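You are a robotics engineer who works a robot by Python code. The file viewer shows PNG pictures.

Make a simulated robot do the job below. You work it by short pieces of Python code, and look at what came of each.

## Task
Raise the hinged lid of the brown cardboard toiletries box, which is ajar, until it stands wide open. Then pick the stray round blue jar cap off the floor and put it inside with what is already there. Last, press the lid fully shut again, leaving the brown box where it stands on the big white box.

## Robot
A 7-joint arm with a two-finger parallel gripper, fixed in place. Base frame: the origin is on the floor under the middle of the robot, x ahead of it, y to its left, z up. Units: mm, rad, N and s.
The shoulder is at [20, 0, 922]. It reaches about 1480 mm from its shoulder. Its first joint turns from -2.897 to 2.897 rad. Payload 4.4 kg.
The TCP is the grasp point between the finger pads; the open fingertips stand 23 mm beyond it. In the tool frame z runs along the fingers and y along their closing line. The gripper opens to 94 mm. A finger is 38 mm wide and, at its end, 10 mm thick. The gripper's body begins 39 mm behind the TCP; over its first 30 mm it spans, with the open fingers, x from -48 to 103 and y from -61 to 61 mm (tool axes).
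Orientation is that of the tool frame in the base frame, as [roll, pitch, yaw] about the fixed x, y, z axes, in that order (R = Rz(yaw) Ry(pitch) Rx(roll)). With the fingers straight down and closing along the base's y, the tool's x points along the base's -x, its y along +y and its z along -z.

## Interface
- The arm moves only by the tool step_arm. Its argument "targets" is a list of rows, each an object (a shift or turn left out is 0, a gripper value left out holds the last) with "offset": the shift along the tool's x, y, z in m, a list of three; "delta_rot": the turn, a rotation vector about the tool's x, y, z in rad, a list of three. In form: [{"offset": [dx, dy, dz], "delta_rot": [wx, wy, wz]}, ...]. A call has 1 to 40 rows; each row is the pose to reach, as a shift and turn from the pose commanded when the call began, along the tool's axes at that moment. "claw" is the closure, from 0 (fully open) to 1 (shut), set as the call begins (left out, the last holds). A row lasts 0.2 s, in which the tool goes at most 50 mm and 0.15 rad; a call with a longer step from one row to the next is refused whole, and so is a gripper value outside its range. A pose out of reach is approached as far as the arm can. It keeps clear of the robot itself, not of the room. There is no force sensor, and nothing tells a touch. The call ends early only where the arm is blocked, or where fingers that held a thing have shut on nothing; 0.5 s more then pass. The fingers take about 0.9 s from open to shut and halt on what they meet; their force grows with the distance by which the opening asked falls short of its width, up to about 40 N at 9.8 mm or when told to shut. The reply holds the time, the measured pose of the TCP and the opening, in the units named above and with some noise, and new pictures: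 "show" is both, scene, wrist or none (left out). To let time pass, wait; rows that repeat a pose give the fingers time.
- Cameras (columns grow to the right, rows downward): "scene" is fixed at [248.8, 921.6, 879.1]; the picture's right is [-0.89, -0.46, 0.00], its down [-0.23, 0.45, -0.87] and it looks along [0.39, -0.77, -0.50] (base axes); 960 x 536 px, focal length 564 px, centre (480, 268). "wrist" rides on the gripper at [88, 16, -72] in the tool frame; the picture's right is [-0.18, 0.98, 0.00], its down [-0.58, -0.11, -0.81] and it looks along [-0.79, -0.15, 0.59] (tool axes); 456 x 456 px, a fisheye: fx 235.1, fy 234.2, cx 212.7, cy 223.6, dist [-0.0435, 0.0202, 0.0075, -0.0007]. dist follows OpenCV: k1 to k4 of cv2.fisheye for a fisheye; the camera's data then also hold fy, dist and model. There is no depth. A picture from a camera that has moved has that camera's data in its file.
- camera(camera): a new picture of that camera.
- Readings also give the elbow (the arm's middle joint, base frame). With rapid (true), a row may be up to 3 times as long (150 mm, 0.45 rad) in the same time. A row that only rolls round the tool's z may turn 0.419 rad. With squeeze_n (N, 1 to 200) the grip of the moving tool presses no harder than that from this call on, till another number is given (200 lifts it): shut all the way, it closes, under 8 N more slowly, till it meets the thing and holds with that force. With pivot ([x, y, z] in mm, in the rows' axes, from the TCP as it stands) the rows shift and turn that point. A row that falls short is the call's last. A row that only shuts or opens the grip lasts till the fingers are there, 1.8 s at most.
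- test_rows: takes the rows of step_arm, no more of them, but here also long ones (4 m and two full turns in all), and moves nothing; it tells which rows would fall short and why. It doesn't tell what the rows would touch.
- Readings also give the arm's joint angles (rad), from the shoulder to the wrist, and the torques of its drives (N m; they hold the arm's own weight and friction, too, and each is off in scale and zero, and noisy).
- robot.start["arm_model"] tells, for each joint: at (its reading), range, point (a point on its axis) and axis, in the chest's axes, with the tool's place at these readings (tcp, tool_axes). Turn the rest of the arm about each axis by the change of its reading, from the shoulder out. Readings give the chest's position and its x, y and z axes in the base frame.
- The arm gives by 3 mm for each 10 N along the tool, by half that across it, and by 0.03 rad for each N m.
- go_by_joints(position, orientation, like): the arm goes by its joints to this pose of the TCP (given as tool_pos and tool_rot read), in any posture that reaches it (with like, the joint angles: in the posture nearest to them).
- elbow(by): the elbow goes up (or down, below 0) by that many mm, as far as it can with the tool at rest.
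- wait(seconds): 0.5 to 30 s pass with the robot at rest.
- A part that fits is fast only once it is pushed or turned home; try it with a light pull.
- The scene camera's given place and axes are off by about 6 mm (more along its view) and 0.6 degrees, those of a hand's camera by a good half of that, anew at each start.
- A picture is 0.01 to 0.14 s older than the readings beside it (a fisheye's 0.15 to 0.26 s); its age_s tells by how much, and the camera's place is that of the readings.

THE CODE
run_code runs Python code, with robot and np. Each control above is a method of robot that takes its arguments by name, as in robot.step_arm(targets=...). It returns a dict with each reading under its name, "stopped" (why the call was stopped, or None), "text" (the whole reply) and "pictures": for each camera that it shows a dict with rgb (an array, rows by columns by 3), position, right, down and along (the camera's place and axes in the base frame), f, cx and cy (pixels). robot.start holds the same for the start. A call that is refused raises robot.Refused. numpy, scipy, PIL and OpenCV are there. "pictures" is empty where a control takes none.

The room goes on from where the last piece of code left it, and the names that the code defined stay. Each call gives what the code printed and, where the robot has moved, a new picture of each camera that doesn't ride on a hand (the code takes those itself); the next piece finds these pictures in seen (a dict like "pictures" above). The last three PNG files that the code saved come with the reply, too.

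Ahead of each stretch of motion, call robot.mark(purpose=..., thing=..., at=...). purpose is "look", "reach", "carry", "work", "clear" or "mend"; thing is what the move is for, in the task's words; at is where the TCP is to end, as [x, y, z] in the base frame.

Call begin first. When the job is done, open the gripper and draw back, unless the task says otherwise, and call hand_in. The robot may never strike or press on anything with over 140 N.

Request:
begin()

```text
The code runs in /workdir/runs/start0.
t: 0.0
tool_pos: [767.2, -56.4, 701.1]
tool_rot: [3.141, 0.001, 3.141]
opening: 94.0
joint angles: [0.077, 0.412, 0.454, 1.808, 0.0, 0.466, -0.077]
joint torques: [0.19, -68.02, -46.08, -18.63, -0.22, -0.26, -0.33]
elbow: [446.5, -33.3, 1415.2]
chest position: [-0.0, 0.0, 922.6]
chest axes: [[1.0, 0.0, 0.0], [0.0, 1.0, 0.0], [0.0, 0.0, 1.0]]
at 0 s; pictures: scene
```

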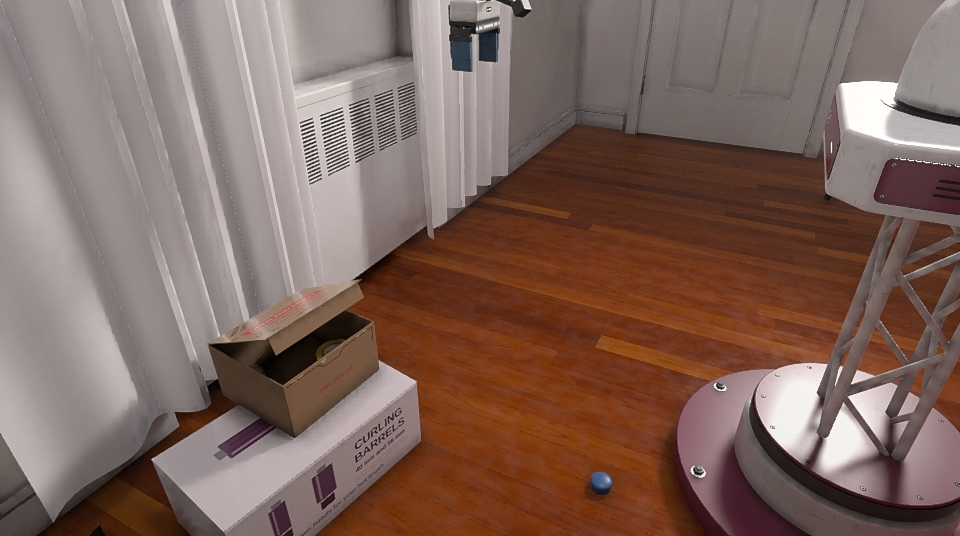

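```python
import numpy as np, cv2, json
from PIL import Image
print({k:(v if k!='pictures' else list(v)) for k,v in robot.start.items()})
s=robot.camera(camera='scene'); w=robot.camera(camera='wrist')
S=s['pictures']['scene']; W=w['pictures']['wrist']
print({k:v for k,v in S.items() if k!='rgb'}); print({k:v for k,v in W.items() if k!='rgb'})
Image.fromarray(S['rgb']).crop((180,250,440,460)).resize((1300,1050),Image.LANCZOS).save('a.png')
Image.fromarray(W['rgb']).resize((912,912),Image.LANCZOS).save('w.png')
Image.fromarray(S['rgb']).crop((570,455,630,510)).resize((900,825),Image.LANCZOS).save('c.png')
```

```text
{'stopped': None, 'text': 't: 0.0\ntool_pos: [767.2, -56.4, 701.1]\ntool_rot: [3.141, 0.001, 3.141]\nopening: 94.0\njoint angles: [0.077, 0.412, 0.454, 1.808, 0.0, 0.466, -0.077]\njoint torques: [0.19, -68.02, -46.08, -18.63, -0.22, -0.26, -0.33]\nelbow: [446.5, -33.3, 1415.2]\nchest position: [-0.0, 0.0, 922.6]\nchest axes: [[1.0, 0.0, 0.0], [0.0, 1.0, 0.0], [0.0, 0.0, 1.0]]', 't': 0.0, 'tool_pos': [767.2, -56.4, 701.1], 'tool_rot': [3.141, 0.001, 3.141], 'opening': 94.0, 'joint angles': [0.077, 0.412, 0.454, 1.808, 0.0, 0.466, -0.077], 'joint torques': [0.19, -68.02, -46.08, -18.63, -0.22, -0.26, -0.33], 'elbow': [446.5, -33.3, 1415.2], 'chest position': [-0.0, 0.0, 922.6], 'chest axes': [[1.0, 0.0, 0.0], [0.0, 1.0, 0.0], [0.0, 0.0, 1.0]], 'pictures': ['scene', 'wrist'], 'arm_model': {'at': [0.07662, 0.41277, 0.45344, 1.80903, -0.00052, 0.46618, -0.07627], 'range': [[-2.86234, 2.86234], [-1.46608, 2.05949], [-0.45379, 1.65806], [0.03491, 2.56563], [-2.86234, 2.86234], [-2.00713, 2.00713], [-3.00197, 3.00197]], 'point': [[20.0, 0.0, -221.9], [20.0, 0.0, 0.0], [155.2, -10.4, 309.6], [443.5, -32.5, 491.3], [576.7, -42.8, 334.9], [766.9, -57.4, -44.0], [766.9,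 -57.4, -114.0]], 'axis': [[0.0, 0.0, -1.0], [0.0766, 0.9971, 0.0], [0.0766, 0.9971, 0.0], [0.0766, 0.9971, 0.0], [0.4484, -0.0344, -0.8932], [0.0761, 0.9971, -0.0002], [0.0002, -0.0003, -1.0]], 'slides': [False, False, False, False, False, False, False], 'tcp': [767.0, -57.4, -221.0], 'tool_axes': [[-1.0, 0.0, -0.0002], [0.0, 1.0, -0.0003], [0.0002, -0.0003, -1.0]]}}
{'position': array([248.8, 921.6, 879.1]), 'right': array([-0.8903, -0.4553,  0.    ]), 'down': array([-0.228 ,  0.4458, -0.8656]), 'along': array([ 0.3941, -0.7706, -0.5008]), 'f': 563.5, 'cx': 480.0, 'cy': 268.0, 'age_s': 0.069}
{'position': array([678.5, -40.9, 772.6]), 'right': array([ 0.1847,  0.9828, -0.001 ]), 'down': array([ 0.5803, -0.1083,  0.8072]), 'along': array([ 0.7931, -0.1497, -0.5903]), 'f': 235.1, 'cx': 212.7, 'cy': 223.6, 'fy': 234.2, 'dist': array([-0.0435,  0.0202,  0.0075, -0.0007]), 'model': 'fisheye', 'age_s': 0.243}
at 0 s; pictures: a.png, w.png, c.png
```

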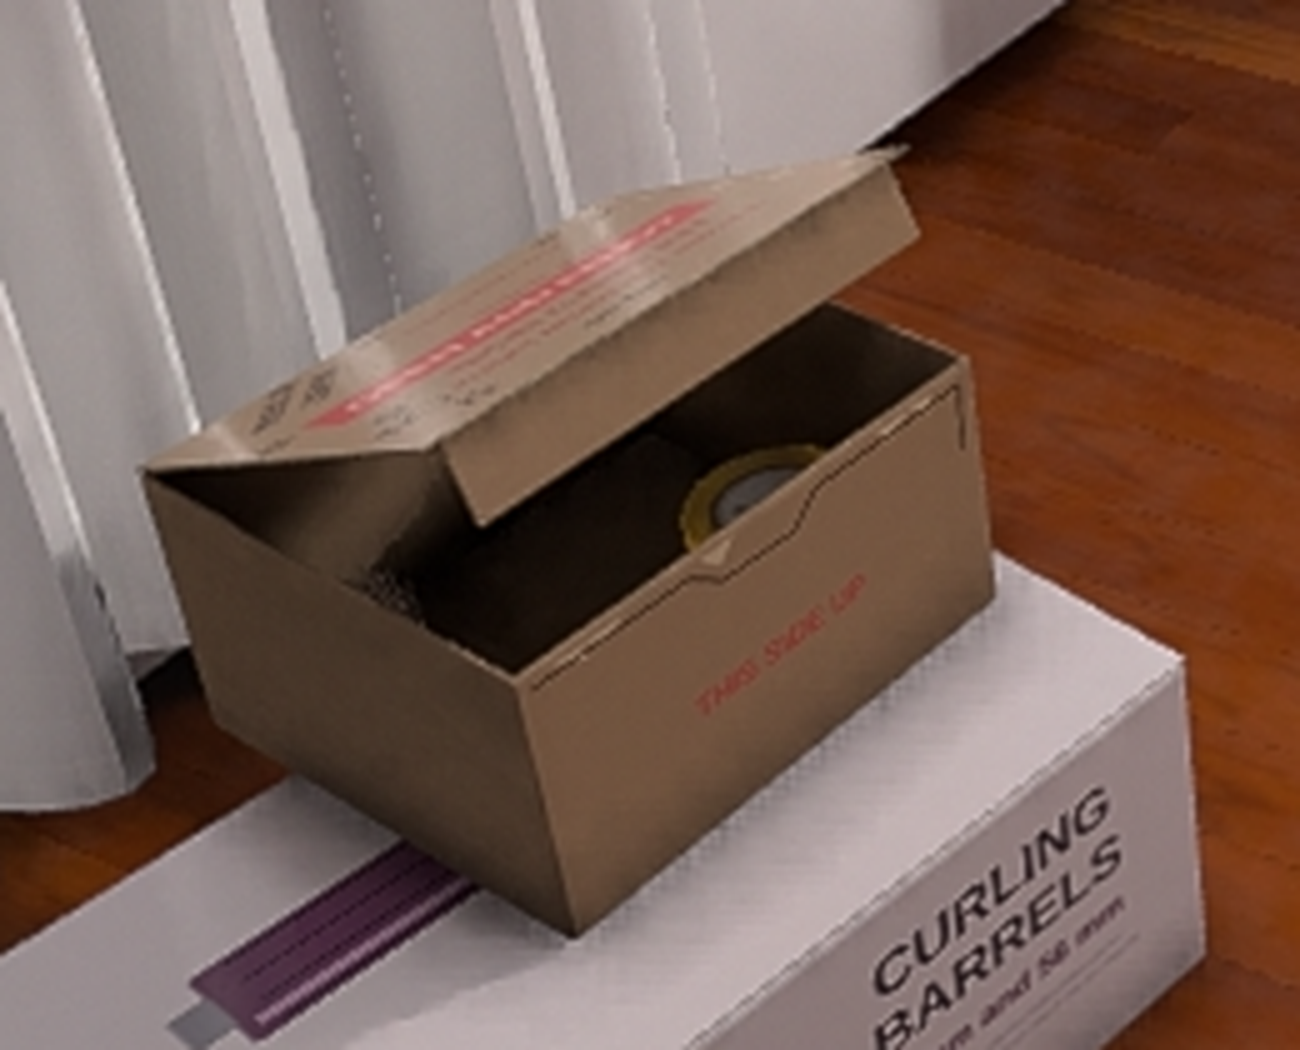

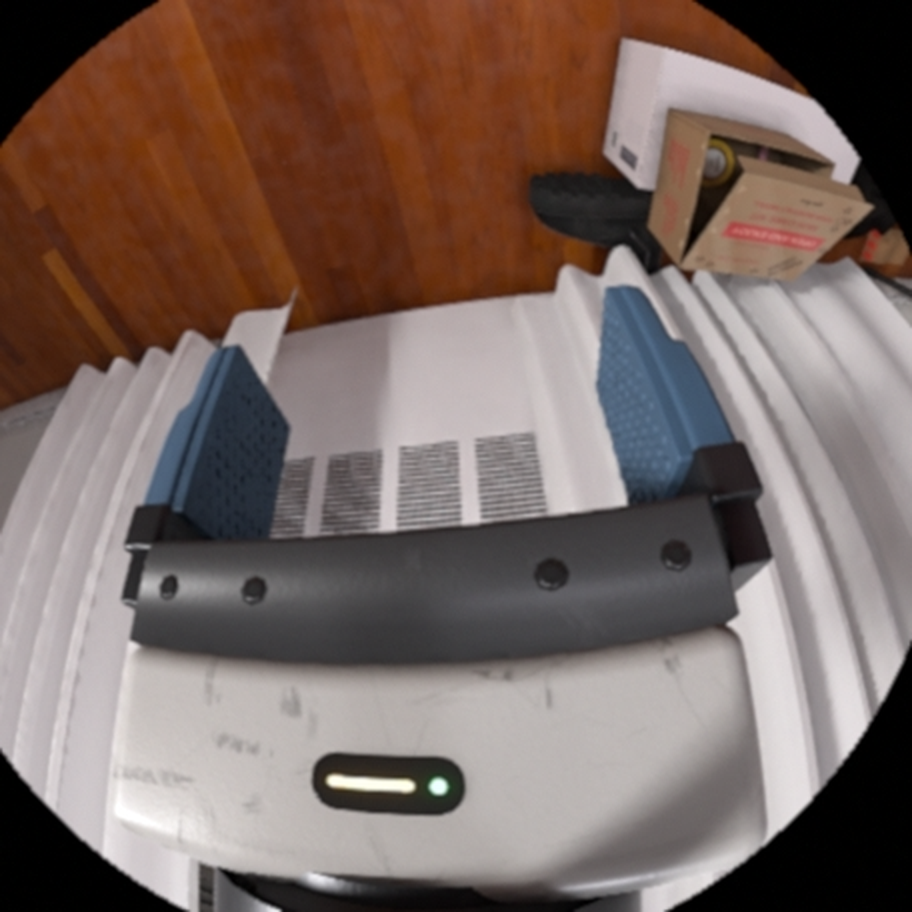

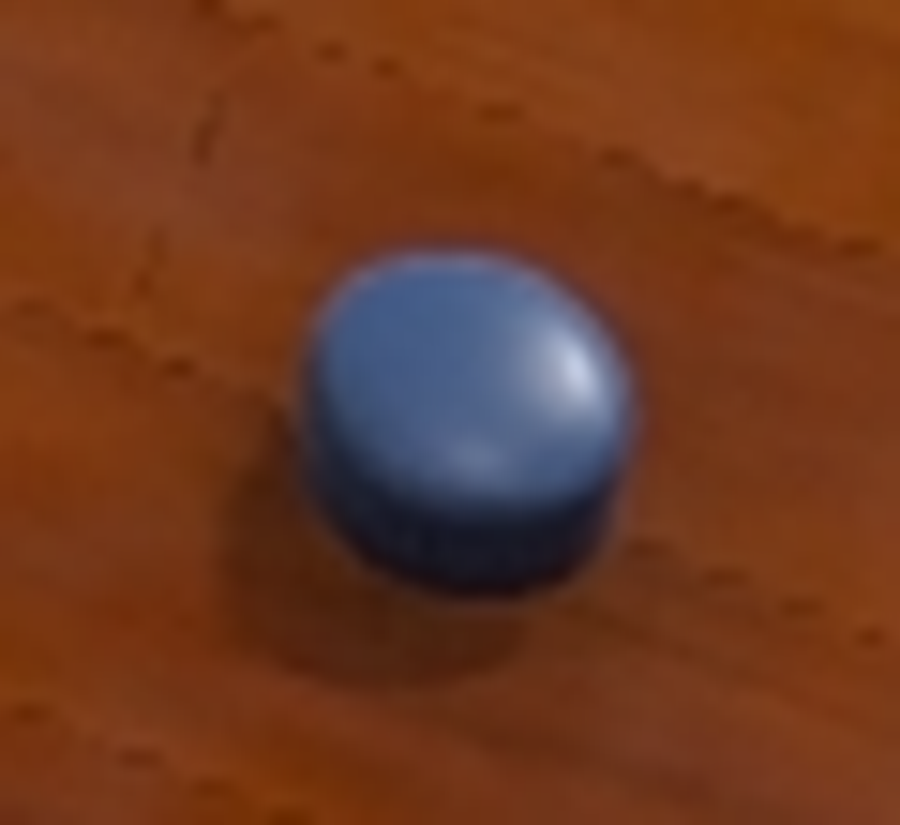

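```python
from scipy.spatial.transform import Rotation as Rot, Slerp
from scipy.optimize import least_squares
def ray(C,u,v):
    if C.get('model')=='fisheye':
        x=(u-C['cx'])/C['f']; y=(v-C['cy'])/C['fy']; td=np.hypot(x,y); t=td;k=C['dist']
        for i in range(30): t=td/(1+k[0]*t**2+k[1]*t**4+k[2]*t**6+k[3]*t**8)
        d=np.sin(t)*(x*C['right']+y*C['down'])/max(td,1e-9)+np.cos(t)*C['along']
    else:
        d=(u-C['cx'])/C['f']*C['right']+(v-C['cy'])/C['f']*C['down']+C['along']
    return np.array(C['position'],float),d/np.linalg.norm(d)
def proj(C,P):
    d=np.array(P,float)-C['position']; x,y,z=d@C['right'],d@C['down'],d@C['along']
    if C.get('model')=='fisheye':
        r=np.hypot(x,y);t=np.arctan2(r,z);k=C['dist'];td=t*(1+k[0]*t**2+k[1]*t**4+k[2]*t**6+k[3]*t**8)
        return np.array([C['cx']+C['f']*td*x/r,C['cy']+C['fy']*td*y/r])
    return np.array([C['cx']+C['f']*x/z,C['cy']+C['f']*y/z])
def onz(C,u,v,z):
    o,d=ray(C,u,v); return o+d*(z-o[2])/d[2]
def tri(*rs):
    A=np.zeros((3,3));b=np.zeros(3)
    for o,d in rs:
        M=np.eye(3)-np.outer(d,d);A+=M;b+=M@o
    p=np.linalg.solve(A,b)
    return p.round(1),[round(float(np.linalg.norm(np.cross(p-o,d))),1) for o,d in rs]
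def shot(cam,n=4):
    ps=[robot.camera(camera=cam)['pictures'][cam] for i in range(n)]
    C=dict(ps[-1]); C['rgb']=np.mean([p['rgb'] for p in ps],0).round().astype(np.uint8)
    for k in ['position','right','down','along']: C[k]=np.mean([p[k] for p in ps],0)
    return C
def crop(C,box,sc,name,gamma=1):
    im=(255*(C['rgb']/255.)**gamma).astype(np.uint8)
    Image.fromarray(im).crop(box).resize(((box[2]-box[0])*sc,(box[3]-box[1])*sc),Image.BICUBIC).save(name)
S0=shot('scene');W0=shot('wrist')
crop(W0,(290,10,450,160),7,'w.png',0.8)
crop(S0,(140,250,440,536),4,'a.png',0.7)
print(onz(S0,601,481,15), onz(S0,421,442,0))
```

```text
[370.63471526 191.22380019  15.        ] [725.9733665  251.73388874   0.        ]
at 0 s; pictures: w.png, a.png
```

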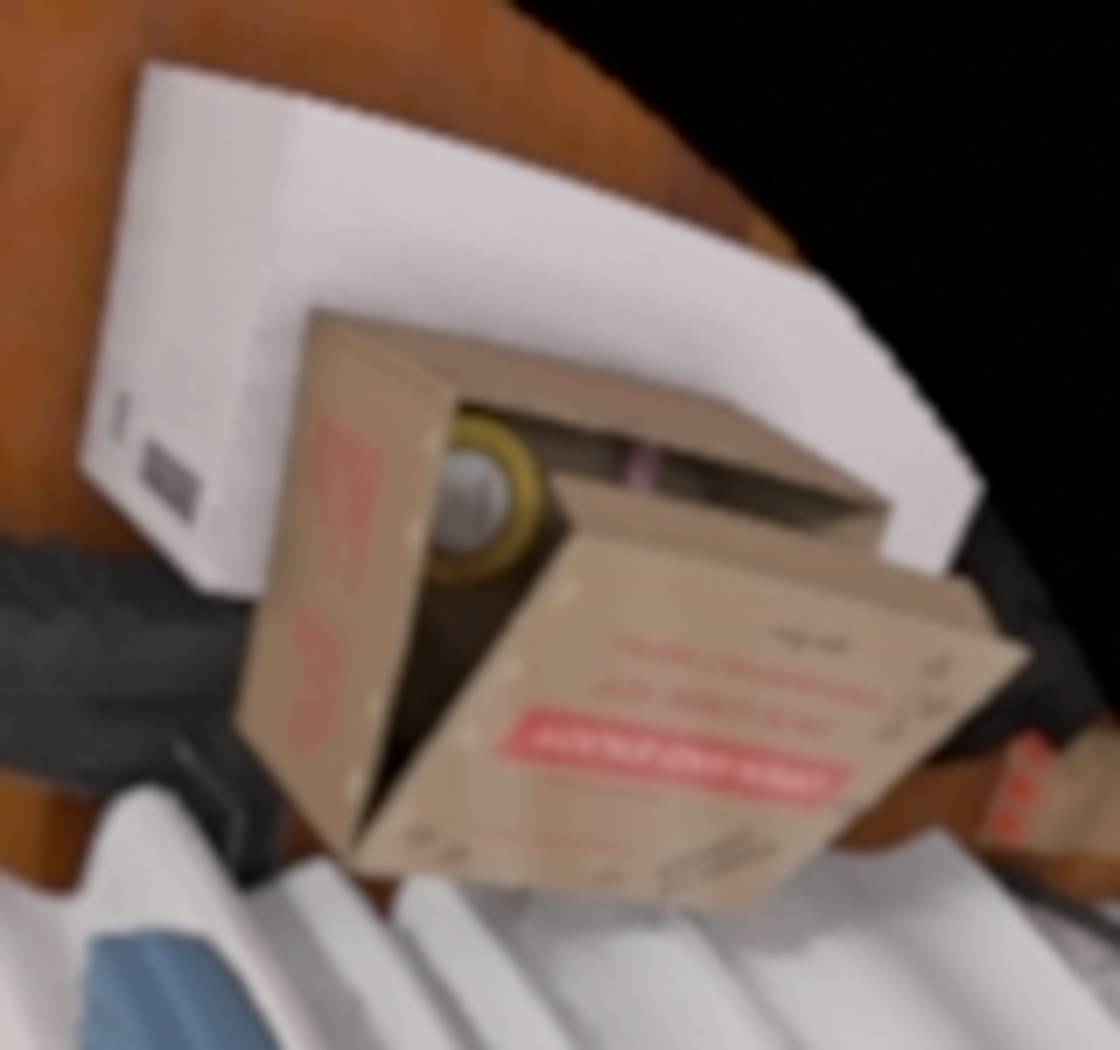

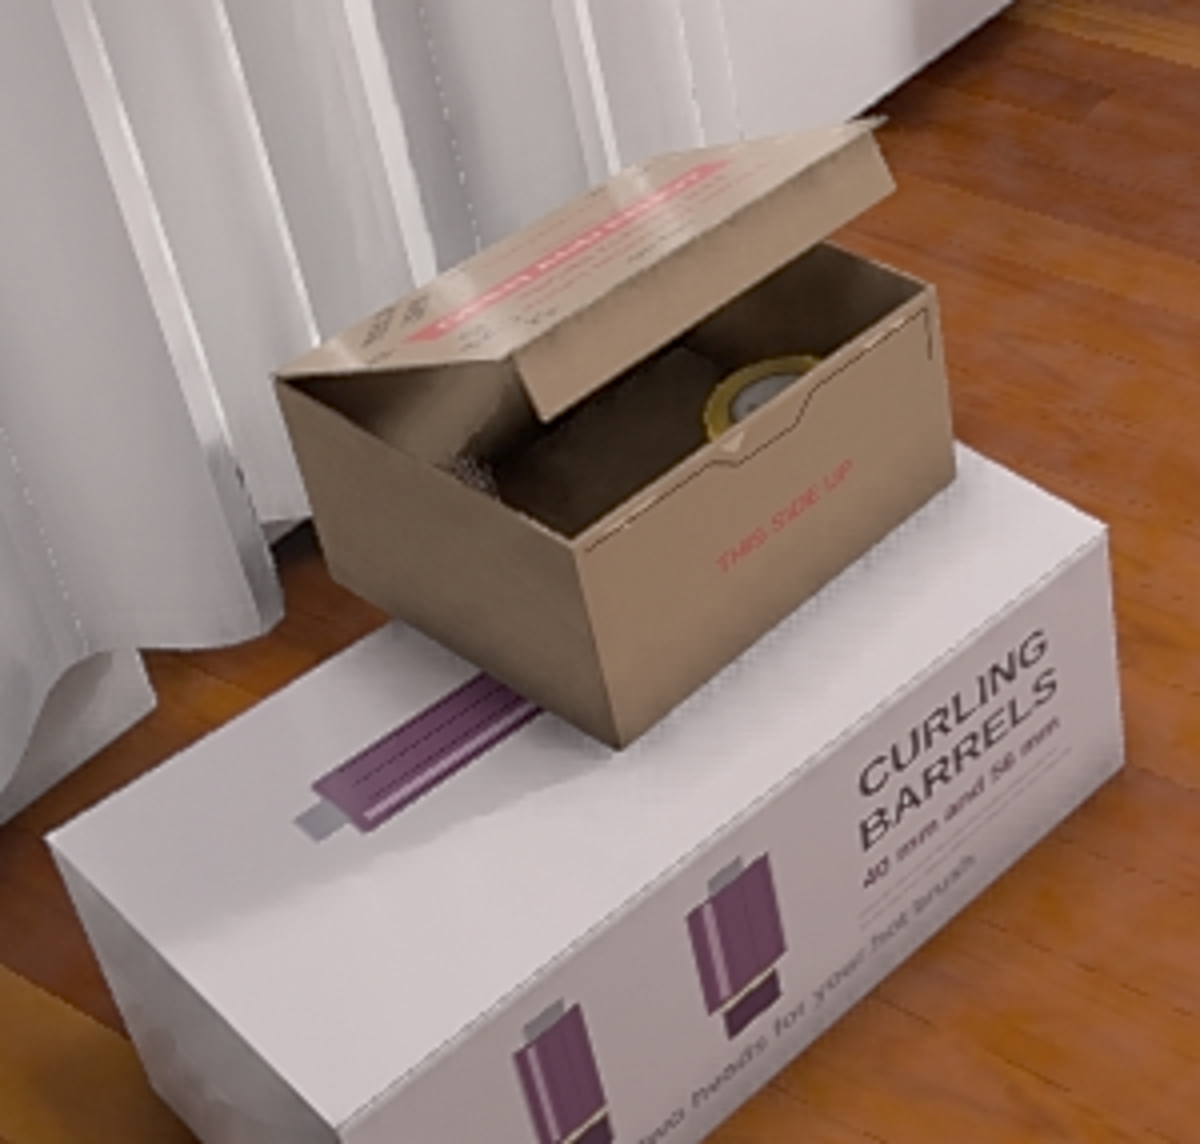

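```python
sp=lambda u,v:(140+u/4,250+v/4); wp=lambda u,v:(290+u/7-.5,10+v/7-.5)
pts={'wb_FR_bot':((1124,765),(147,62)),'wb_FR_top':((1107,524),(303,98)),'wb_BL_top':((47,836),(985,484)),
'FR_bot':((956,479),(312,311)),'FR_top':((933,286),(452,393)),'FL_top':((574,544),(890,505)),'FL_bot':((620,750),(722,396)),
'BL_top':((275,377),(748,912)),'BR_top':((650,157),(351,865)),'lidR':((887,117),(572,533)),'lidL':((503,358),(1032,652)),
'flapR':((896,186),(549,474)),'flapL':((543,423),(965,578))}
for k,(a,b) in pts.items(): print(k,tri(ray(S0,*sp(*a)),ray(W0,*wp(*b))))
```

```text
wb_FR_bot (array([730.9, 248.8,  -2.3]), [2.6, 2.6])
wb_FR_top (array([730.1, 248.9, 158.8]), [2.3, 2.3])
wb_BL_top (array([882.3, 621. , 214.9]), [48.4, 48.4])
FR_bot (array([815.4, 254. , 158.1]), [3.7, 3.7])
FR_top (array([815.4, 252.8, 272.2]), [2.7, 2.7])
FL_top (array([836.6, 459.5, 271.5]), [2.1, 2.1])
FL_bot (array([835.6, 459.9, 157.4]), [0.9, 0.9])
BL_top (array([1025.7,  441.9,  277. ]), [3.4, 3.4])
BR_top (array([1003.6,  232.8,  278.5]), [3.3, 3.3])
lidR (array([832.3, 249.8, 357.2]), [2.2, 2.2])
lidL (array([851.6, 460.5, 359.4]), [2.7, 2.7])
flapR (array([824.2, 258.6, 327.7]), [1.9, 1.9])
flapL (array([843.3, 454.3, 325.3]), [0.6, 0.6])
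at 0 s; pictures: none, as the robot has not moved
```

```python
for uv in [(210,405),(195,411),(165,412),(178,427),(55,520),(432,238),(445,222),(360,275),(425,229),(218,380)]:
    print(uv,[onz(S0,*uv,z).round() for z in (0,25,50)])
print('wrist')
for uv in [(295,290),(620,246),(570,265),(675,266),(710,270),(845,257),(190,332),(90,365),(400,308)]:
    print(uv,[onz(W0,uv[0]/2,uv[1]/2,z).round() for z in (0,25,50)])
print(tri(ray(S0,433,239),ray(W0,296/2,289/2)))
print('white',onz(S0,*sp(47,836),159),onz(S0,*sp(338,1128),159),onz(W0,*wp(205,593),159))
crop(S0,(0,0,480,536),2,'a.png',0.8)
crop(S0,(200,270,390,440),7,'b.png',0.6)
crop(S0,(420,0,560,100),7,'c.png',0.8)
```

```text
(210, 405) [array([1195.,  373.,    0.]), array([1168.,  388.,   25.]), array([1141.,  404.,   50.])]
(195, 411) [array([1209.,  400.,    0.]), array([1181.,  415.,   25.]), array([1154.,  430.,   50.])]
(165, 412) [array([1264.,  432.,   -0.]), array([1235.,  446.,   25.]), array([1206.,  460.,   50.])]
(178, 427) [array([1201.,  449.,    0.]), array([1174.,  462.,   25.]), array([1147.,  476.,   50.])]
(55, 520) [array([1203.,  696.,    0.]), array([1176.,  702.,   25.]), array([1149.,  709.,   50.])]
(432, 238) [array([1181., -539.,    0.]), array([1154., -498.,   25.]), array([1128., -456.,   50.])]
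(445, 222) [array([1205., -670.,    0.]), array([1178., -625.,   25.]), array([1151., -579.,   50.])]
(360, 275) [array([1247., -227.,    0.]), array([1219., -194.,   25.]), array([1190., -161.,   50.])]
(425, 229) [array([1239., -588.,    0.]), array([1211., -545.,   25.]), array([1183., -502.,   50.])]
(218, 380) [array([1245.,  307.,    0.]), array([1217.,  325.,   25.]), array([1189.,  342.,   50.])]
wrist
(295, 290) [array([1141., -395.,    0.]), array([1126., -384.,   25.]), array([1111., -372.,   50.])]
(620, 246) [array([1140.,  251.,    0.]), array([1125.,  242.,   25.]), array([1110.,  232.,   50.])]
(570, 265) [array([1179.,  149.,    0.]), array([1163.,  143.,   25.]), array([1146.,  137.,   50.])]
(675, 266) [array([1192.,  380.,    0.]), array([1176.,  366.,   25.]), array([1159.,  353.,   50.])]
(710, 270) [array([1203.,  469.,    0.]), array([1186.,  452.,   25.]), array([1169.,  436.,   50.])]
(845, 257) [array([1153.,  867.,    0.]), array([1138.,  838.,   25.]), array([1122.,  809.,   50.])]
(190, 332) [array([1177., -683.,    0.]), array([1161., -663.,   25.]), array([1145., -642.,   50.])]
(90, 365) [array([ 1180., -1057.,     0.]), array([ 1164., -1024.,    25.]), array([1148., -991.,   50.])]
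(400, 308) [array([1235., -199.,    0.]), array([1217., -194.,   25.]), array([1199., -189.,   50.])]
(array([1059.1, -339.3,  119.1]), [8.4, 8.4])
white [1006.29104604  600.37986097  159.        ] [797.77982198 639.30553902 159.        ] [945.61218407 213.97605091 159.        ]
at 0 s; pictures: a.png, b.png, c.png
```

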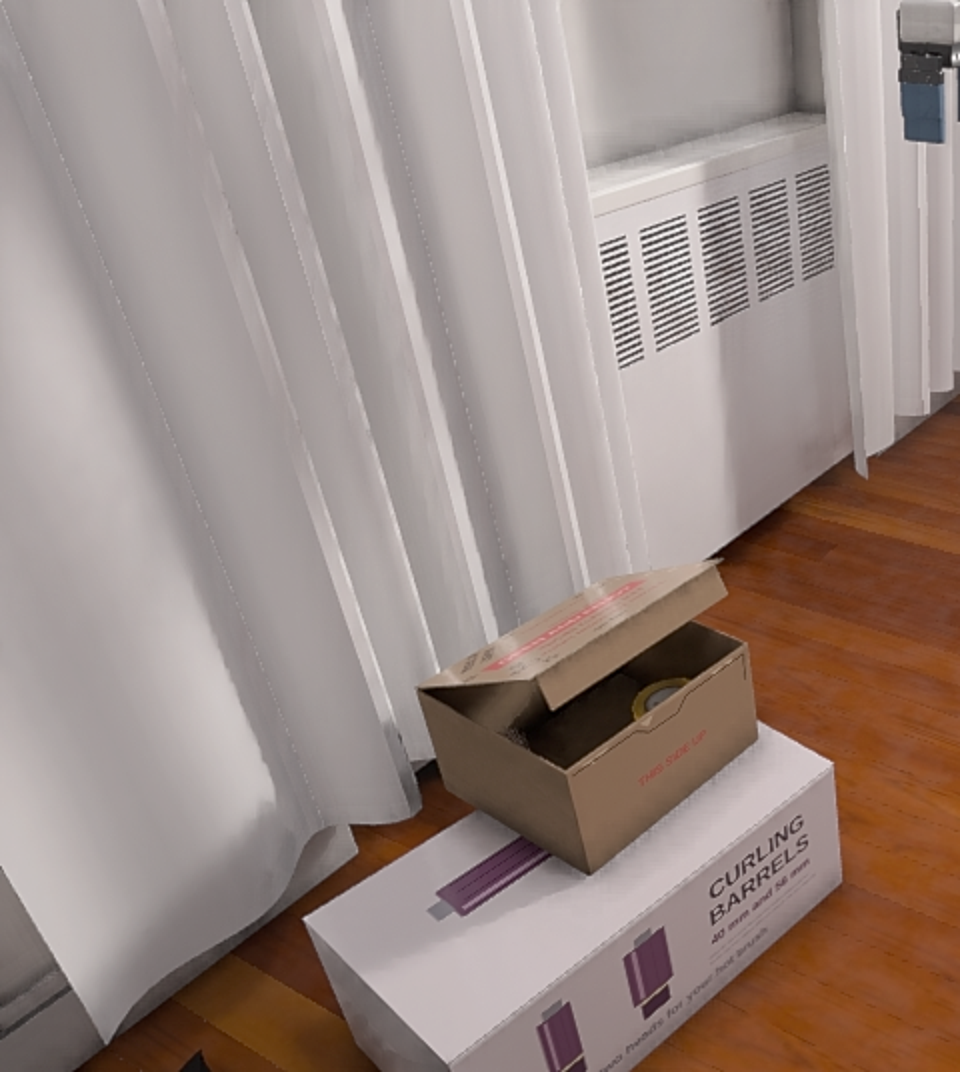

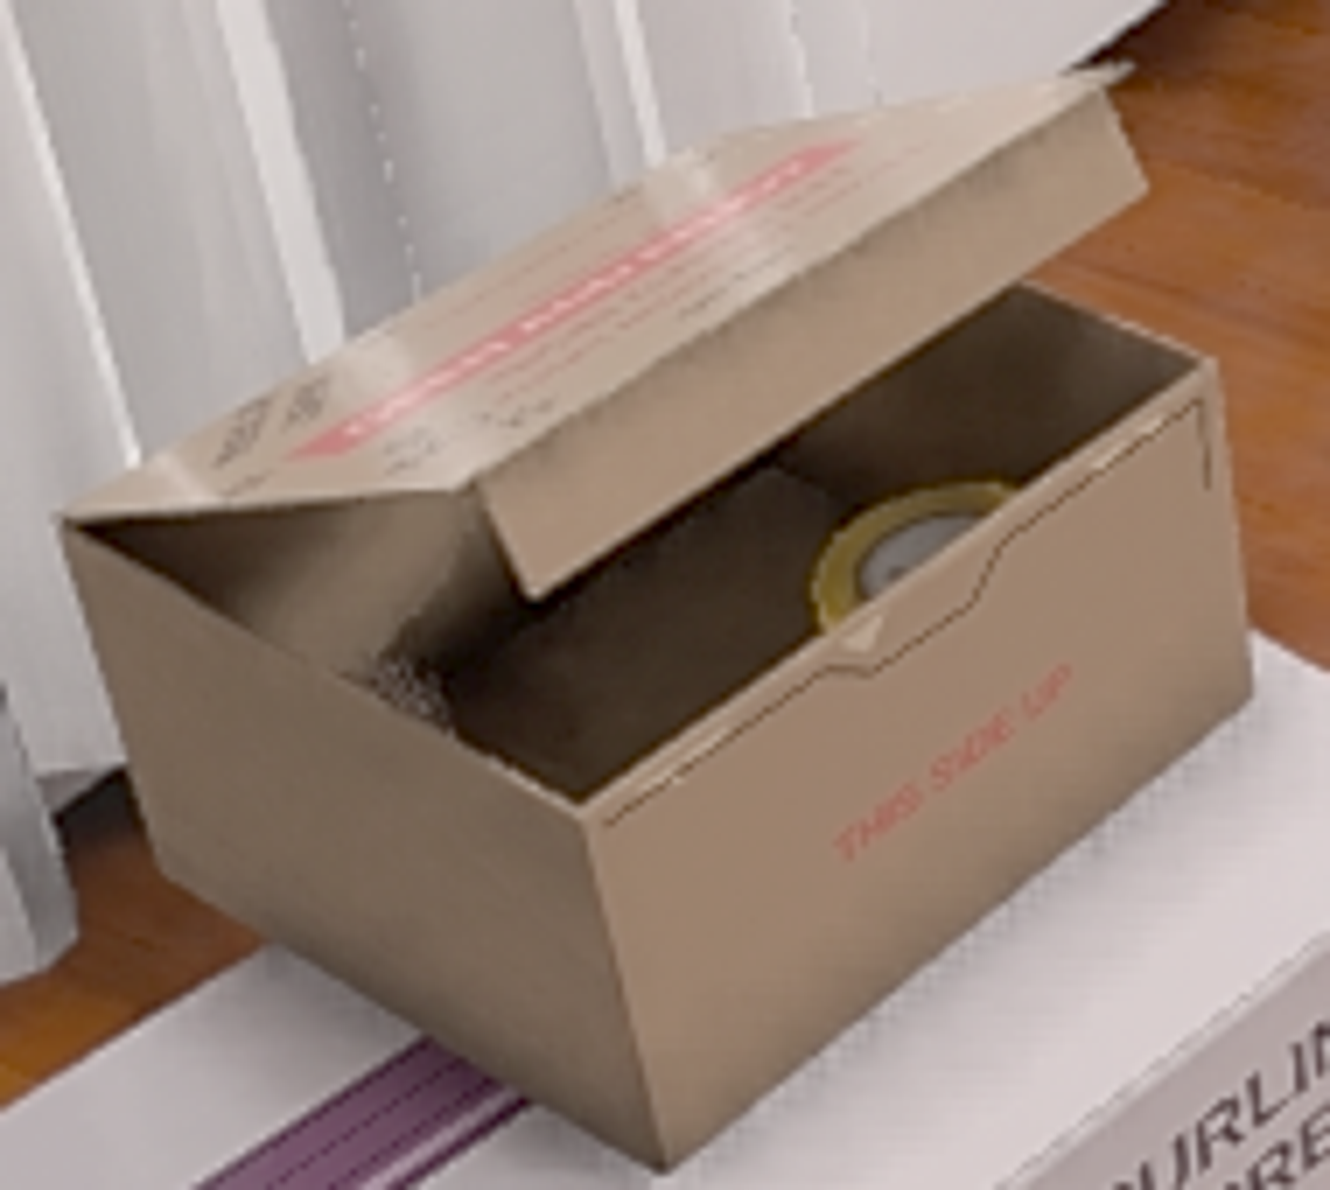

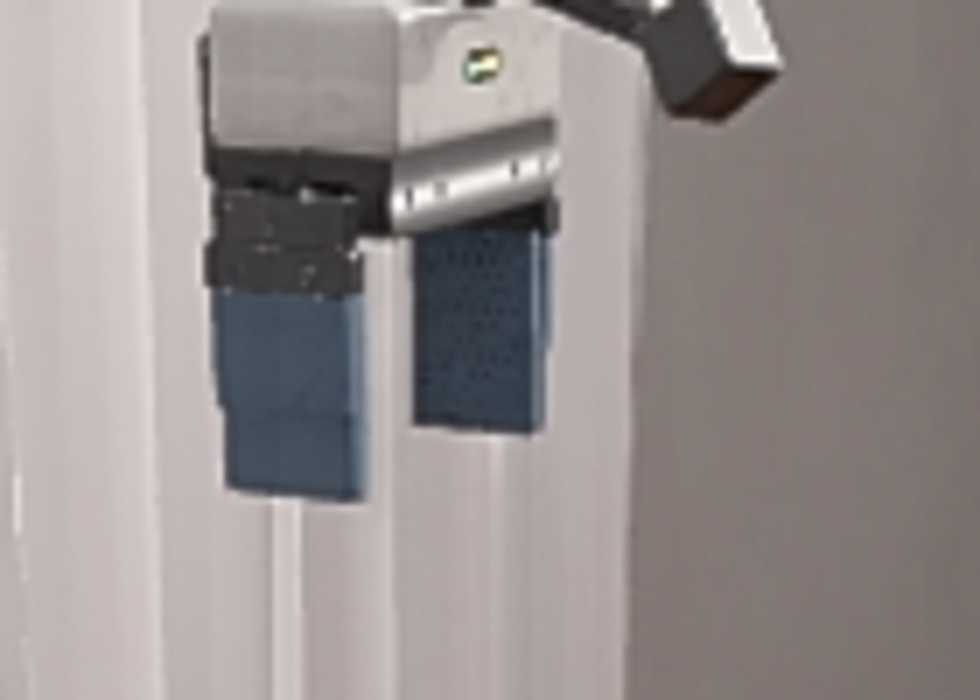

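```python
def pert(C,p):
    D=dict(C);R=Rot.from_rotvec(p[3:]).as_matrix();D['position']=C['position']+p[:3]
    for k in ['right','down','along']: D[k]=R@C[k]
    return D
def boxpts(b):
    hx,hy,hz,yaw,Wd,D,Hh,th,fl,fa,ins=b
    H=np.array([hx,hy,hz]);u=-np.array([np.cos(yaw),np.sin(yaw),0]);v=np.array([-np.sin(yaw),np.cos(yaw),0]);z=np.array([0,0,1.])
    l=u*np.cos(th)+z*np.sin(th); f=u*np.cos(th-fa)+z*np.sin(th-fa)
    o={}
    for s,n in((1,'L'),(-1,'R')):
        c=H+s*v*Wd/2
        o['B'+n+'_top']=c;o['B'+n+'_bot']=c-z*Hh;o['F'+n+'_top']=c+u*D-2*z;o['F'+n+'_bot']=c+u*D-z*Hh
        o['lid'+n]=c+l*D;o['flap'+n]=c-s*v*ins+l*(D-4)+f*fl
    return o
sp2=lambda u,v:(200+u/7,270+v/7)
obsS={'BL_top':sp2(58,517),'BL_bot':sp2(163,872),'FL_top':sp2(583,815),'FL_bot':sp2(665,1174),'FR_top':sp2(1213,360),'FR_bot':sp2(1254,695),'lidR':sp2(1134,65),'lidL':sp2(462,488),'flapL':sp2(530,602),'flapR':sp2(1149,187),'BR_top':sp2(715,135)}
obsW={k:wp(*pts[k][1]) for k in pts if not k.startswith('wb')};obsW['BR_bot']=wp(235,722)
T0=np.array([767.1,-56.8,701.1])
fing=[(T0+[19,57,-23],(420+226/7,491/7)),(T0+[-19,47,-23],(420+368/7,498/7)),(T0+[19,-47,-23],(420+413/7,425/7)),(T0+[-19,-47,-23],(420+535/7,433/7))]
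for P,uv in fing: print(proj(S0,P),uv)
def res(x):
    Sx=pert(S0,x[11:17]);Wx=pert(W0,x[17:23]);o=boxpts(x[:11]);r=[]
    for k in obsS:r+=list((proj(Sx,o[k])-obsS[k])/.6)
    for k in obsW:r+=list((proj(Wx,o[k])-obsW[k])/.7)
    for P,uv in fing:r+=list((proj(Sx,P)-uv)/1.)
    for k,z in(('wb_FR_bot',0),('wb_FR_top',x[2]-x[6])):
        P=[x[23],x[24],z];r+=list((proj(Sx,P)-sp(*pts[k][0]))/.6)+list((proj(Wx,P)-wp(*pts[k][1]))/.8)
    r+=list(x[11:14]/5)+list(x[14:17]/.008)+list(x[17:20]/3)+list(x[20:23]/.005)
    return r
f=least_squares(res,np.r_[1014,337,276,-.1,208,190,117,.45,33,1.6,6,np.zeros(12),730,249],x_scale='jac')
np.set_printoptions(suppress=True,precision=3)
print(f.x,f.cost);print(np.sqrt(np.diag(np.linalg.inv(f.jac.T@f.jac))))
for k,v in boxpts(f.x[:11]).items():print(k,v.round(1))
X0=f.x.copy();Sc=pert(S0,X0[11:17]);Wc=pert(W0,X0[17:23])
print('cap',onz(Sc,601.2,483.3,10))
print('hem',tri(ray(Sc,433,239),ray(Wc,296/2,289/2)),tri(ray(Sc,53,522),ray(Wc,848/2,256/2)))
```

```text
[447.56877961  69.98998421] (452.2857142857143, 70.14285714285714)
[468.64288898  70.90666434] (472.57142857142856, 71.14285714285714)
[474.12595605  60.68759492] (479.0, 60.714285714285715)
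[491.57343936  62.32191042] (496.42857142857144, 61.857142857142854)
[1017.775  342.237  275.84    -0.096  209.537  192.388  116.475    0.438
   31.79     1.626    6.094    2.222   -1.167    1.943    0.001    0.002
    0.007    0.578    1.359   -0.923    0.003    0.002   -0.     732.226
  252.356] 11.607738589980473
[3.084 2.888 1.535 0.004 0.907 1.216 0.948 0.005 0.956 0.037 0.775 3.832
 4.028 3.102 0.003 0.003 0.003 2.305 2.533 2.222 0.003 0.003 0.004 2.61
 2.951]
BL_top [1027.8  446.5  275.8]
BL_bot [1027.8  446.5  159.4]
FL_top [836.3 465.  273.8]
FL_bot [836.3 465.  159.4]
lidL [854.5 463.2 357.5]
flapL [845.6 458.  326.3]
BR_top [1007.7  238.   275.8]
BR_bot [1007.7  238.   159.4]
FR_top [816.2 256.4 273.8]
FR_bot [816.2 256.4 159.4]
lidR [834.3 254.7 357.5]
flapR [826.7 261.5 326.3]
cap [374.968 191.793  10.   ]
hem (array([1063.5, -335.3,  116.6]), [3.5, 3.5]) (array([1074.1,  735.6,  121.1]), [1.0, 1.0])
at 0 s; pictures: none, as the robot has not moved
```

```python
from scipy.interpolate import CubicSpline, PchipInterpolator
from scipy.spatial.transform import RotationSpline
H=X0[:3].copy();yaw=X0[3];U=-np.array([np.cos(yaw),np.sin(yaw),0]);V=np.array([-np.sin(yaw),np.cos(yaw),0]);Z=np.array([0,0,1.])
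rad=np.radians
def er(a): return U*np.cos(rad(a))+Z*np.sin(rad(a))
def et(a): return -U*np.sin(rad(a))+Z*np.cos(rad(a))
def Rp(p):
    z=-er(p);x=-V;return np.column_stack([x,np.cross(z,x),z])
Pc=np.array([767.1,-56.8,701.3]);Rc=np.diag([-1.,1,-1])
def rows(poses):
    return [{'offset':(Rc.T@(p-Pc)/1000).tolist(),'delta_rot':Rot.from_matrix(Rc.T@R).as_rotvec().tolist()} for p,R in poses]
def ease(n):
    t=np.arange(1,n+1)/n;return t*t*(3-2*t)
def bez(ctrl,R1,n,R0=None,P0=None,rend=1.):
    from math import comb
    c=[Pc if P0 is None else P0]+[np.array(p,float) for p in ctrl];m=len(c)-1
    sl=Slerp([0,1],Rot.from_matrix([Rc if R0 is None else R0,R1]))
    return [(sum(comb(m,i)*s**i*(1-s)**(m-i)*c[i] for i in range(m+1)),sl(min(1,s/rend)).as_matrix()) for s in ease(n)]
def steps(poses):
    q=[(Pc,Rc)]+list(poses)
    return max(np.linalg.norm(a[0]-b[0]) for a,b in zip(q,q[1:])),max(Rot.from_matrix(a[1].T@b[1]).magnitude() for a,b in zip(q,q[1:]))
def go(poses,**kw):
    global Pc,Rc,last
    r=robot.step_arm(targets=rows(poses),**kw);last=r
    Pc,Rc=poses[-1][0].copy(),poses[-1][1].copy()
    Rm=Rot.from_euler('xyz',r['tool_rot']).as_matrix()
    print(r['text']);print('stopped',r['stopped'],'err',np.array(r['tool_pos'])-Pc,Rot.from_matrix(Rm@Rc.T).as_rotvec())
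    return r
AM=robot.start['arm_model']
def fk(q):
    R=np.eye(3);t=np.zeros(3);J=[]
    for i in range(7):
        p=np.array(AM['point'][i]);a=np.array(AM['axis'][i]);J.append(R@p+t+[0,0,922.3])
        Ri=Rot.from_rotvec(a/np.linalg.norm(a)*(q[i]-AM['at'][i])).as_matrix()
        t=t+R@(p-Ri@p);R=R@Ri
    return R@AM['tcp']+t+[0,0,922.3],R@np.array(AM['tool_axes']).T,J
def ikpath(poses,q):
    out=[];lo,hi=np.array(AM['range']).T
    for p,R in poses:
        q0=np.array(q)
        def r(q):
            a,b,_=fk(q);return np.r_[(a-p)/100,Rot.from_matrix(b@R.T).as_rotvec()*3,.03*(q-q0)]
        q=least_squares(r,np.clip(q0,lo+1e-4,hi-1e-4),bounds=(lo,hi)).x;out.append(q)
    return np.array(out)
o=boxpts(X0[:11]);fe=(o['flapL']+o['flapR'])/2-H
rf=np.hypot(fe@U,fe[2]);af=np.degrees(np.arctan2(fe[2],fe@U));print(rf,af)
gap=(H+fe+(o['FL_top']+o['FR_top'])/2)/2
pre=gap+er(20)*(23+45)
path=bez([[700,200,620],pre+er(20)*90],Rp(20),22)
print(pre,steps(path));print(ikpath(path,robot.start['joint angles'])[::2])
def lift(a):
    p=20+(a-7)*(75-20)/(93-7)
    return (H+er(a)*rf-et(p)*10+er(p)*(23-15),Rp(p))
arc=[lift(a) for a in np.linspace(11,93,12)]
print(ikpath(path+arc,robot.start['joint angles'])[22:])
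print(robot.test_rows(targets=rows(path+arc))['text'])
```

```text
189.32506442437332 15.472110388356294
[767.611 366.364 323.35 ] (np.float64(38.28506681590821), 0.12501092037694403)
[[ 0.071  0.411  0.457  1.811 -0.012  0.458 -0.067]
 [ 0.031  0.398  0.477  1.825 -0.122  0.395  0.016]
 [-0.043  0.353  0.57   1.81  -0.416  0.31   0.265]
 [-0.141  0.192  0.886  1.649 -0.875  0.301  0.66 ]
 [-0.254  0.023  1.24   1.432 -1.267  0.372  0.966]
 [-0.369 -0.05   1.494  1.245 -1.577  0.483  1.171]
 [-0.471 -0.018  1.646  1.085 -1.817  0.616  1.294]
 [-0.553  0.127  1.658  0.995 -2.022  0.764  1.384]
 [-0.61   0.275  1.658  0.895 -2.152  0.892  1.395]
 [-0.646  0.397  1.655  0.803 -2.235  0.98   1.374]
 [-0.663  0.47   1.648  0.75  -2.28   1.027  1.355]]
[[-0.533  0.726  1.471  0.573 -2.368  0.891  1.293]
 [-0.524  0.66   1.462  0.631 -2.336  0.797  1.258]
 [-0.511  0.608  1.439  0.684 -2.293  0.701  1.21 ]
 [-0.496  0.574  1.398  0.737 -2.237  0.605  1.147]
 [-0.48   0.56   1.335  0.794 -2.162  0.512  1.063]
 [-0.462  0.571  1.24   0.863 -2.063  0.427  0.956]
 [-0.443  0.611  1.103  0.953 -1.934  0.351  0.821]
 [-0.423  0.687  0.911  1.07  -1.767  0.288  0.647]
 [-0.404  0.806  0.651  1.218 -1.534  0.237  0.406]
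 [-0.385  0.952  0.358  1.358 -1.148  0.213  0.012]
 [-0.367  1.046  0.194  1.389 -0.655  0.251 -0.492]
 [-0.35   1.098  0.136  1.343 -0.336  0.346 -0.821]]
every row is in reach
at 0 s; pictures: scene
```

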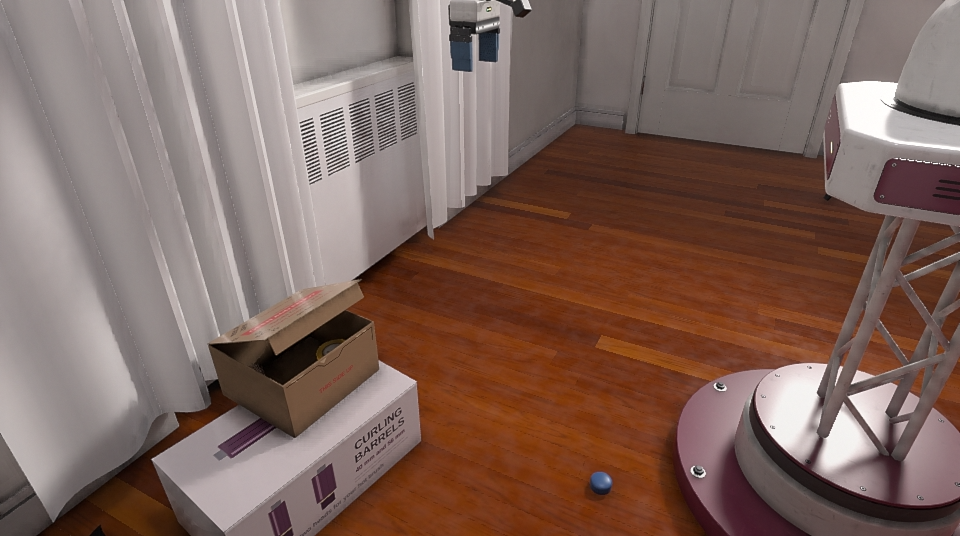

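```python
robot.mark(purpose='reach',thing='hinged lid of the brown cardboard box',at=pre.round().tolist())
go(path,claw=1)
S1=shot('scene');W1=shot('wrist')
def draw(C,box,sc,name,segs,gamma=.75):
    im=(255*(C['rgb']/255.)**gamma).astype(np.uint8)
    im=np.array(Image.fromarray(im).crop(box).resize(((box[2]-box[0])*sc,(box[3]-box[1])*sc),Image.BICUBIC))
    off=.5 if C.get('model') else 0
    for a,b in segs:
        for t in np.linspace(0,1,16):
            p=(proj(C,a+(b-a)*t)+off-box[:2])*sc
            if np.all(np.abs(p)<1e4):cv2.circle(im,(int(p[0]),int(p[1])),1,(0,255,0),-1)
    Image.fromarray(im).save(name)
def bsegs(b,th=None):
    b=np.array(b[:11]); 
    if th is not None:b[7]=rad(th)
    o=boxpts(b)
    return [(o[a],o[c]) for a,c in [('BL_top','BR_top'),('FL_top','FR_top'),('FL_top','BL_top'),('FR_top','BR_top'),('lidL','lidR'),('lidL','BL_top'),('lidR','BR_top'),('flapL','flapR'),('FL_top','FL_bot'),('FR_top','FR_bot'),('FL_bot','FR_bot')]]
draw(pert(S1,X0[11:17]),(180,200,480,470),4,'a.png',bsegs(X0))
draw(W1,(0,0,456,456),2,'w.png',bsegs(X0))
```

```text
t: 4.8
tool_pos: [683.0, 374.6, 355.3]
tool_rot: [-1.921, -0.002, -1.666]
opening: 0.0
joint angles: [-0.667, 0.578, 1.421, 0.962, -2.321, 1.093, 1.428]
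joint torques: [1.12, -67.79, -40.2, -12.59, -0.38, 1.05, -0.44]
elbow: [389.7, 292.0, 1020.6]
joints allow a turn about the tool's z of: [1.571, -4.538]
chest position: [-0.0, 0.0, 922.6]
chest axes: [[1.0, 0.0, 0.0], [0.0, 1.0, 0.0], [0.0, 0.0, 1.0]]
stopped None err [-0.429  0.117  1.168] [-0.002  0.001  0.001]
at 5 s; pictures: scene, a.png, w.png
```

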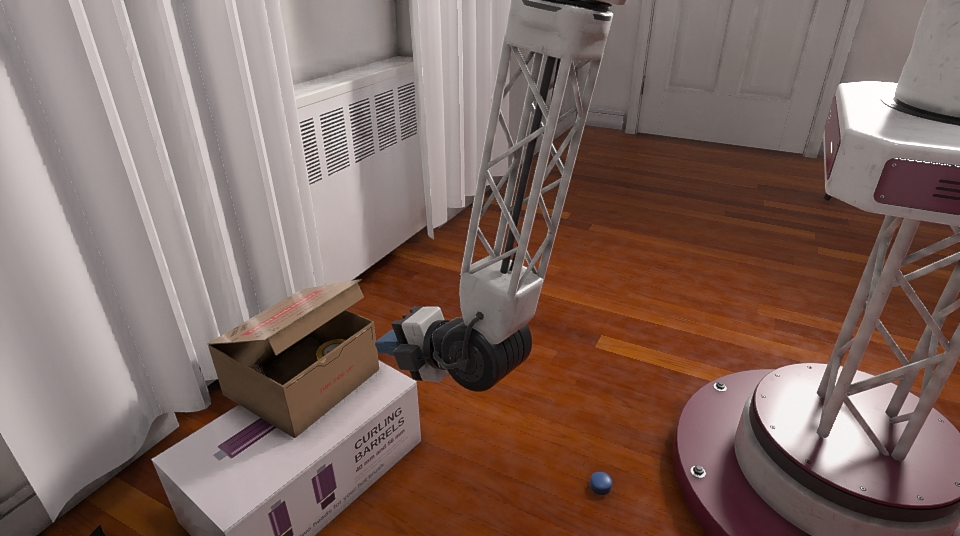

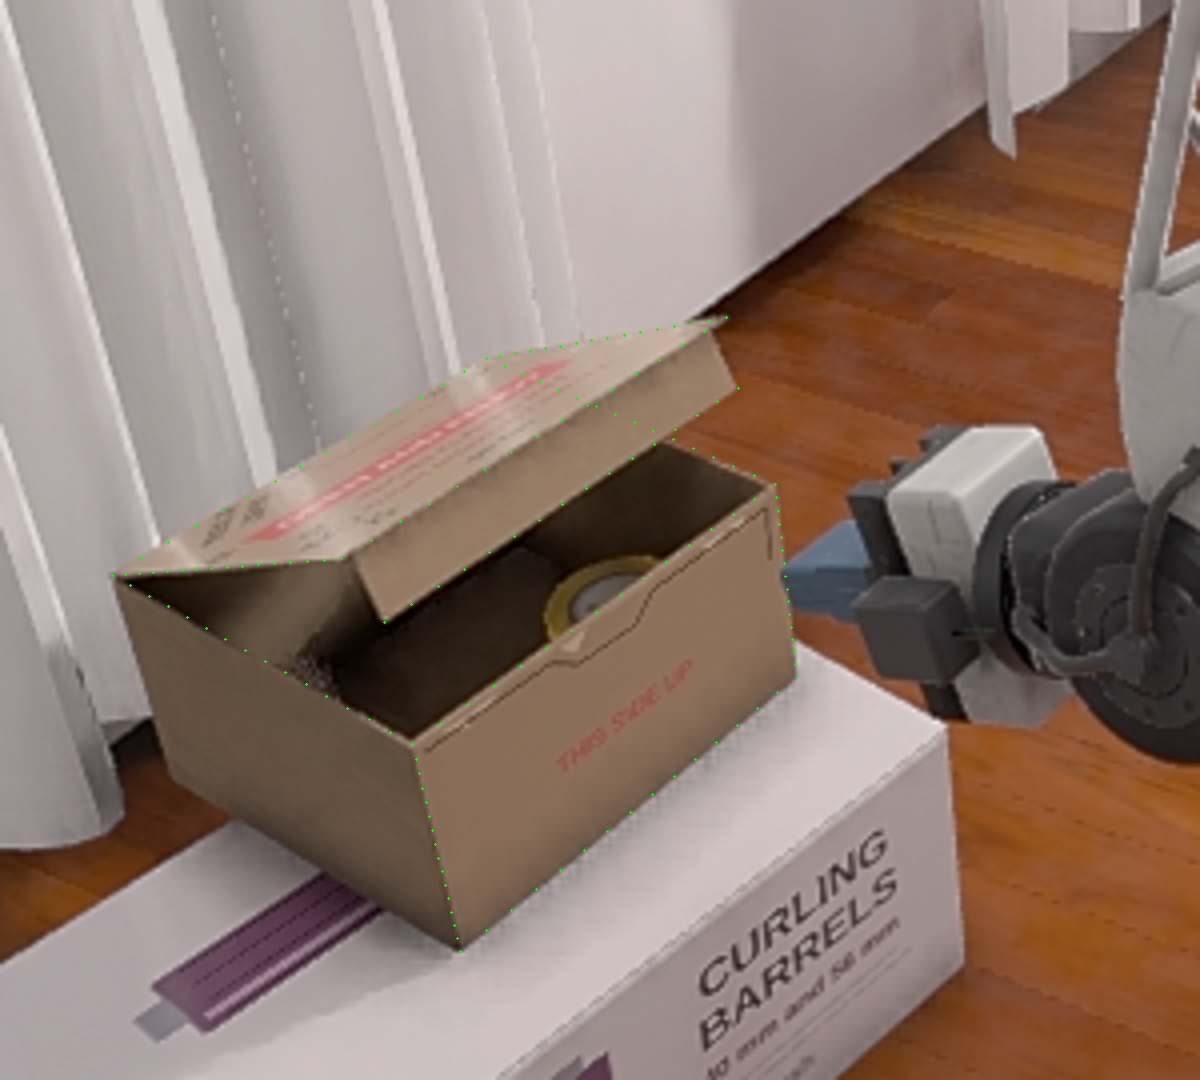

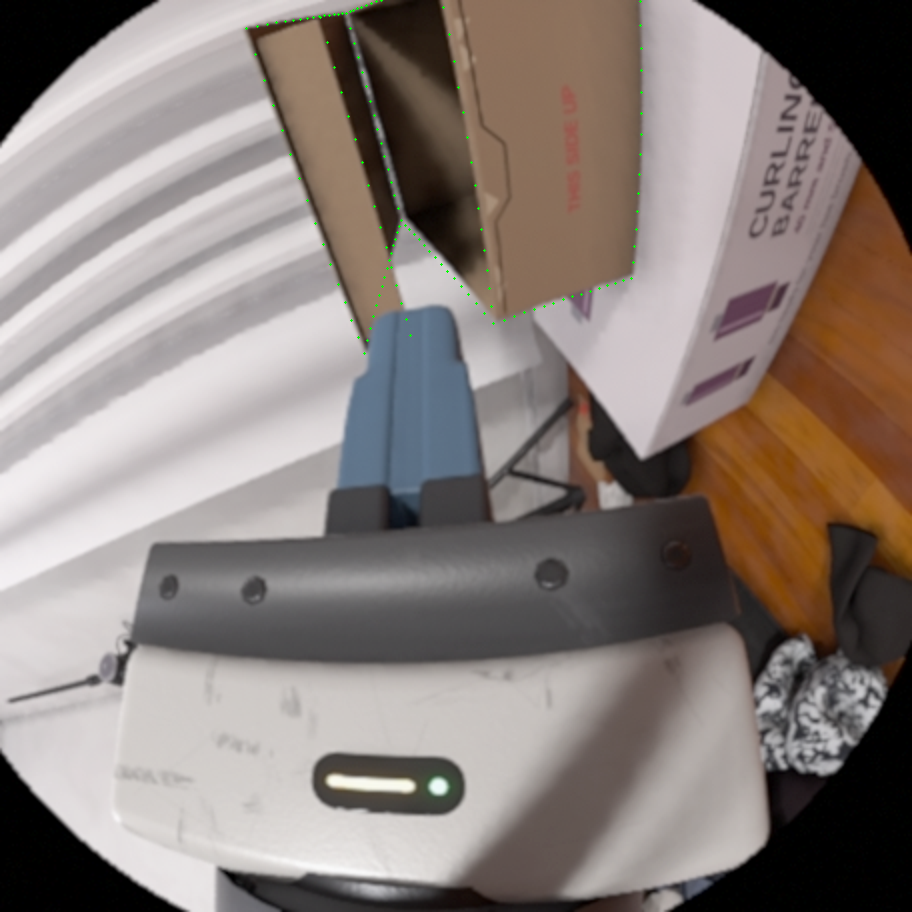

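```python
def lift(a,ov=15,gap=0):
    p=20+max(0,a-10)*(72-20)/(93-10)
    return (H+er(a)*rf-et(p)*(10+gap)+er(p)*(23-ov),Rp(p))
pin=lift(10.5)
robot.mark(purpose='reach',thing='hinged lid of the brown cardboard box',at=pin[0].round().tolist())
path=bez([pin[0]],pin[1],9);print(steps(path));go(path)
arc=[lift(10.5+(72-10.5)*s) for s in ease(20)]
robot.mark(purpose='work',thing='hinged lid of the brown cardboard box',at=arc[-1][0].round().tolist())
print(steps(arc));go(arc)
S2=shot('scene');W2=shot('wrist')
draw(pert(S2,X0[11:17]),(130,130,460,470),3,'a.png',bsegs(X0,81.6))
draw(W2,(0,0,456,456),2,'w.png',bsegs(X0,81.6))
```

```text
(np.float64(24.50452190445839), 0.0009074662149461772)
t: 7.1
tool_pos: [822.1, 360.4, 304.0]
tool_rot: [-1.921, -0.002, -1.666]
opening: 0.0
joint angles: [-0.534, 0.803, 1.285, 0.763, -2.417, 0.991, 1.363]
joint torques: [0.02, -78.85, -40.04, -15.57, -0.34, 1.01, -0.54]
elbow: [463.9, 261.1, 948.6]
joints allow a turn about the tool's z of: [1.745, -4.538]
chest position: [-0.0, 0.0, 922.6]
chest axes: [[1.0, -0.0001, 0.0], [0.0001, 1.0, 0.0], [0.0, 0.0, 1.0]]
stopped None err [ 0.543 -0.761  0.259] [-0.002 -0.004  0.001]
(np.float64(15.589629469880949), 0.05026769040408085)
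t: 11.6
tool_pos: [946.8, 349.1, 457.8]
tool_rot: [-2.6, -0.001, -1.664]
opening: 0.0
joint angles: [-0.403, 0.817, 0.63, 1.234, -1.682, 0.251, 0.548]
joint torques: [-0.01, -92.89, -53.19, -19.81, -0.13, 0.07, -0.59]
elbow: [562.1, 231.9, 1145.3]
joints allow a turn about the tool's z of: [3.491, -3.84]
chest position: [-0.0, 0.0, 922.6]
chest axes: [[1.0, 0.0, 0.0], [0.0, 1.0, 0.0], [0.0, 0.0, 1.0]]
stopped None err [-0.103  0.028  0.229] [-0.001  0.002  0.003]
at 12 s; pictures: scene, a.png, w.png
```

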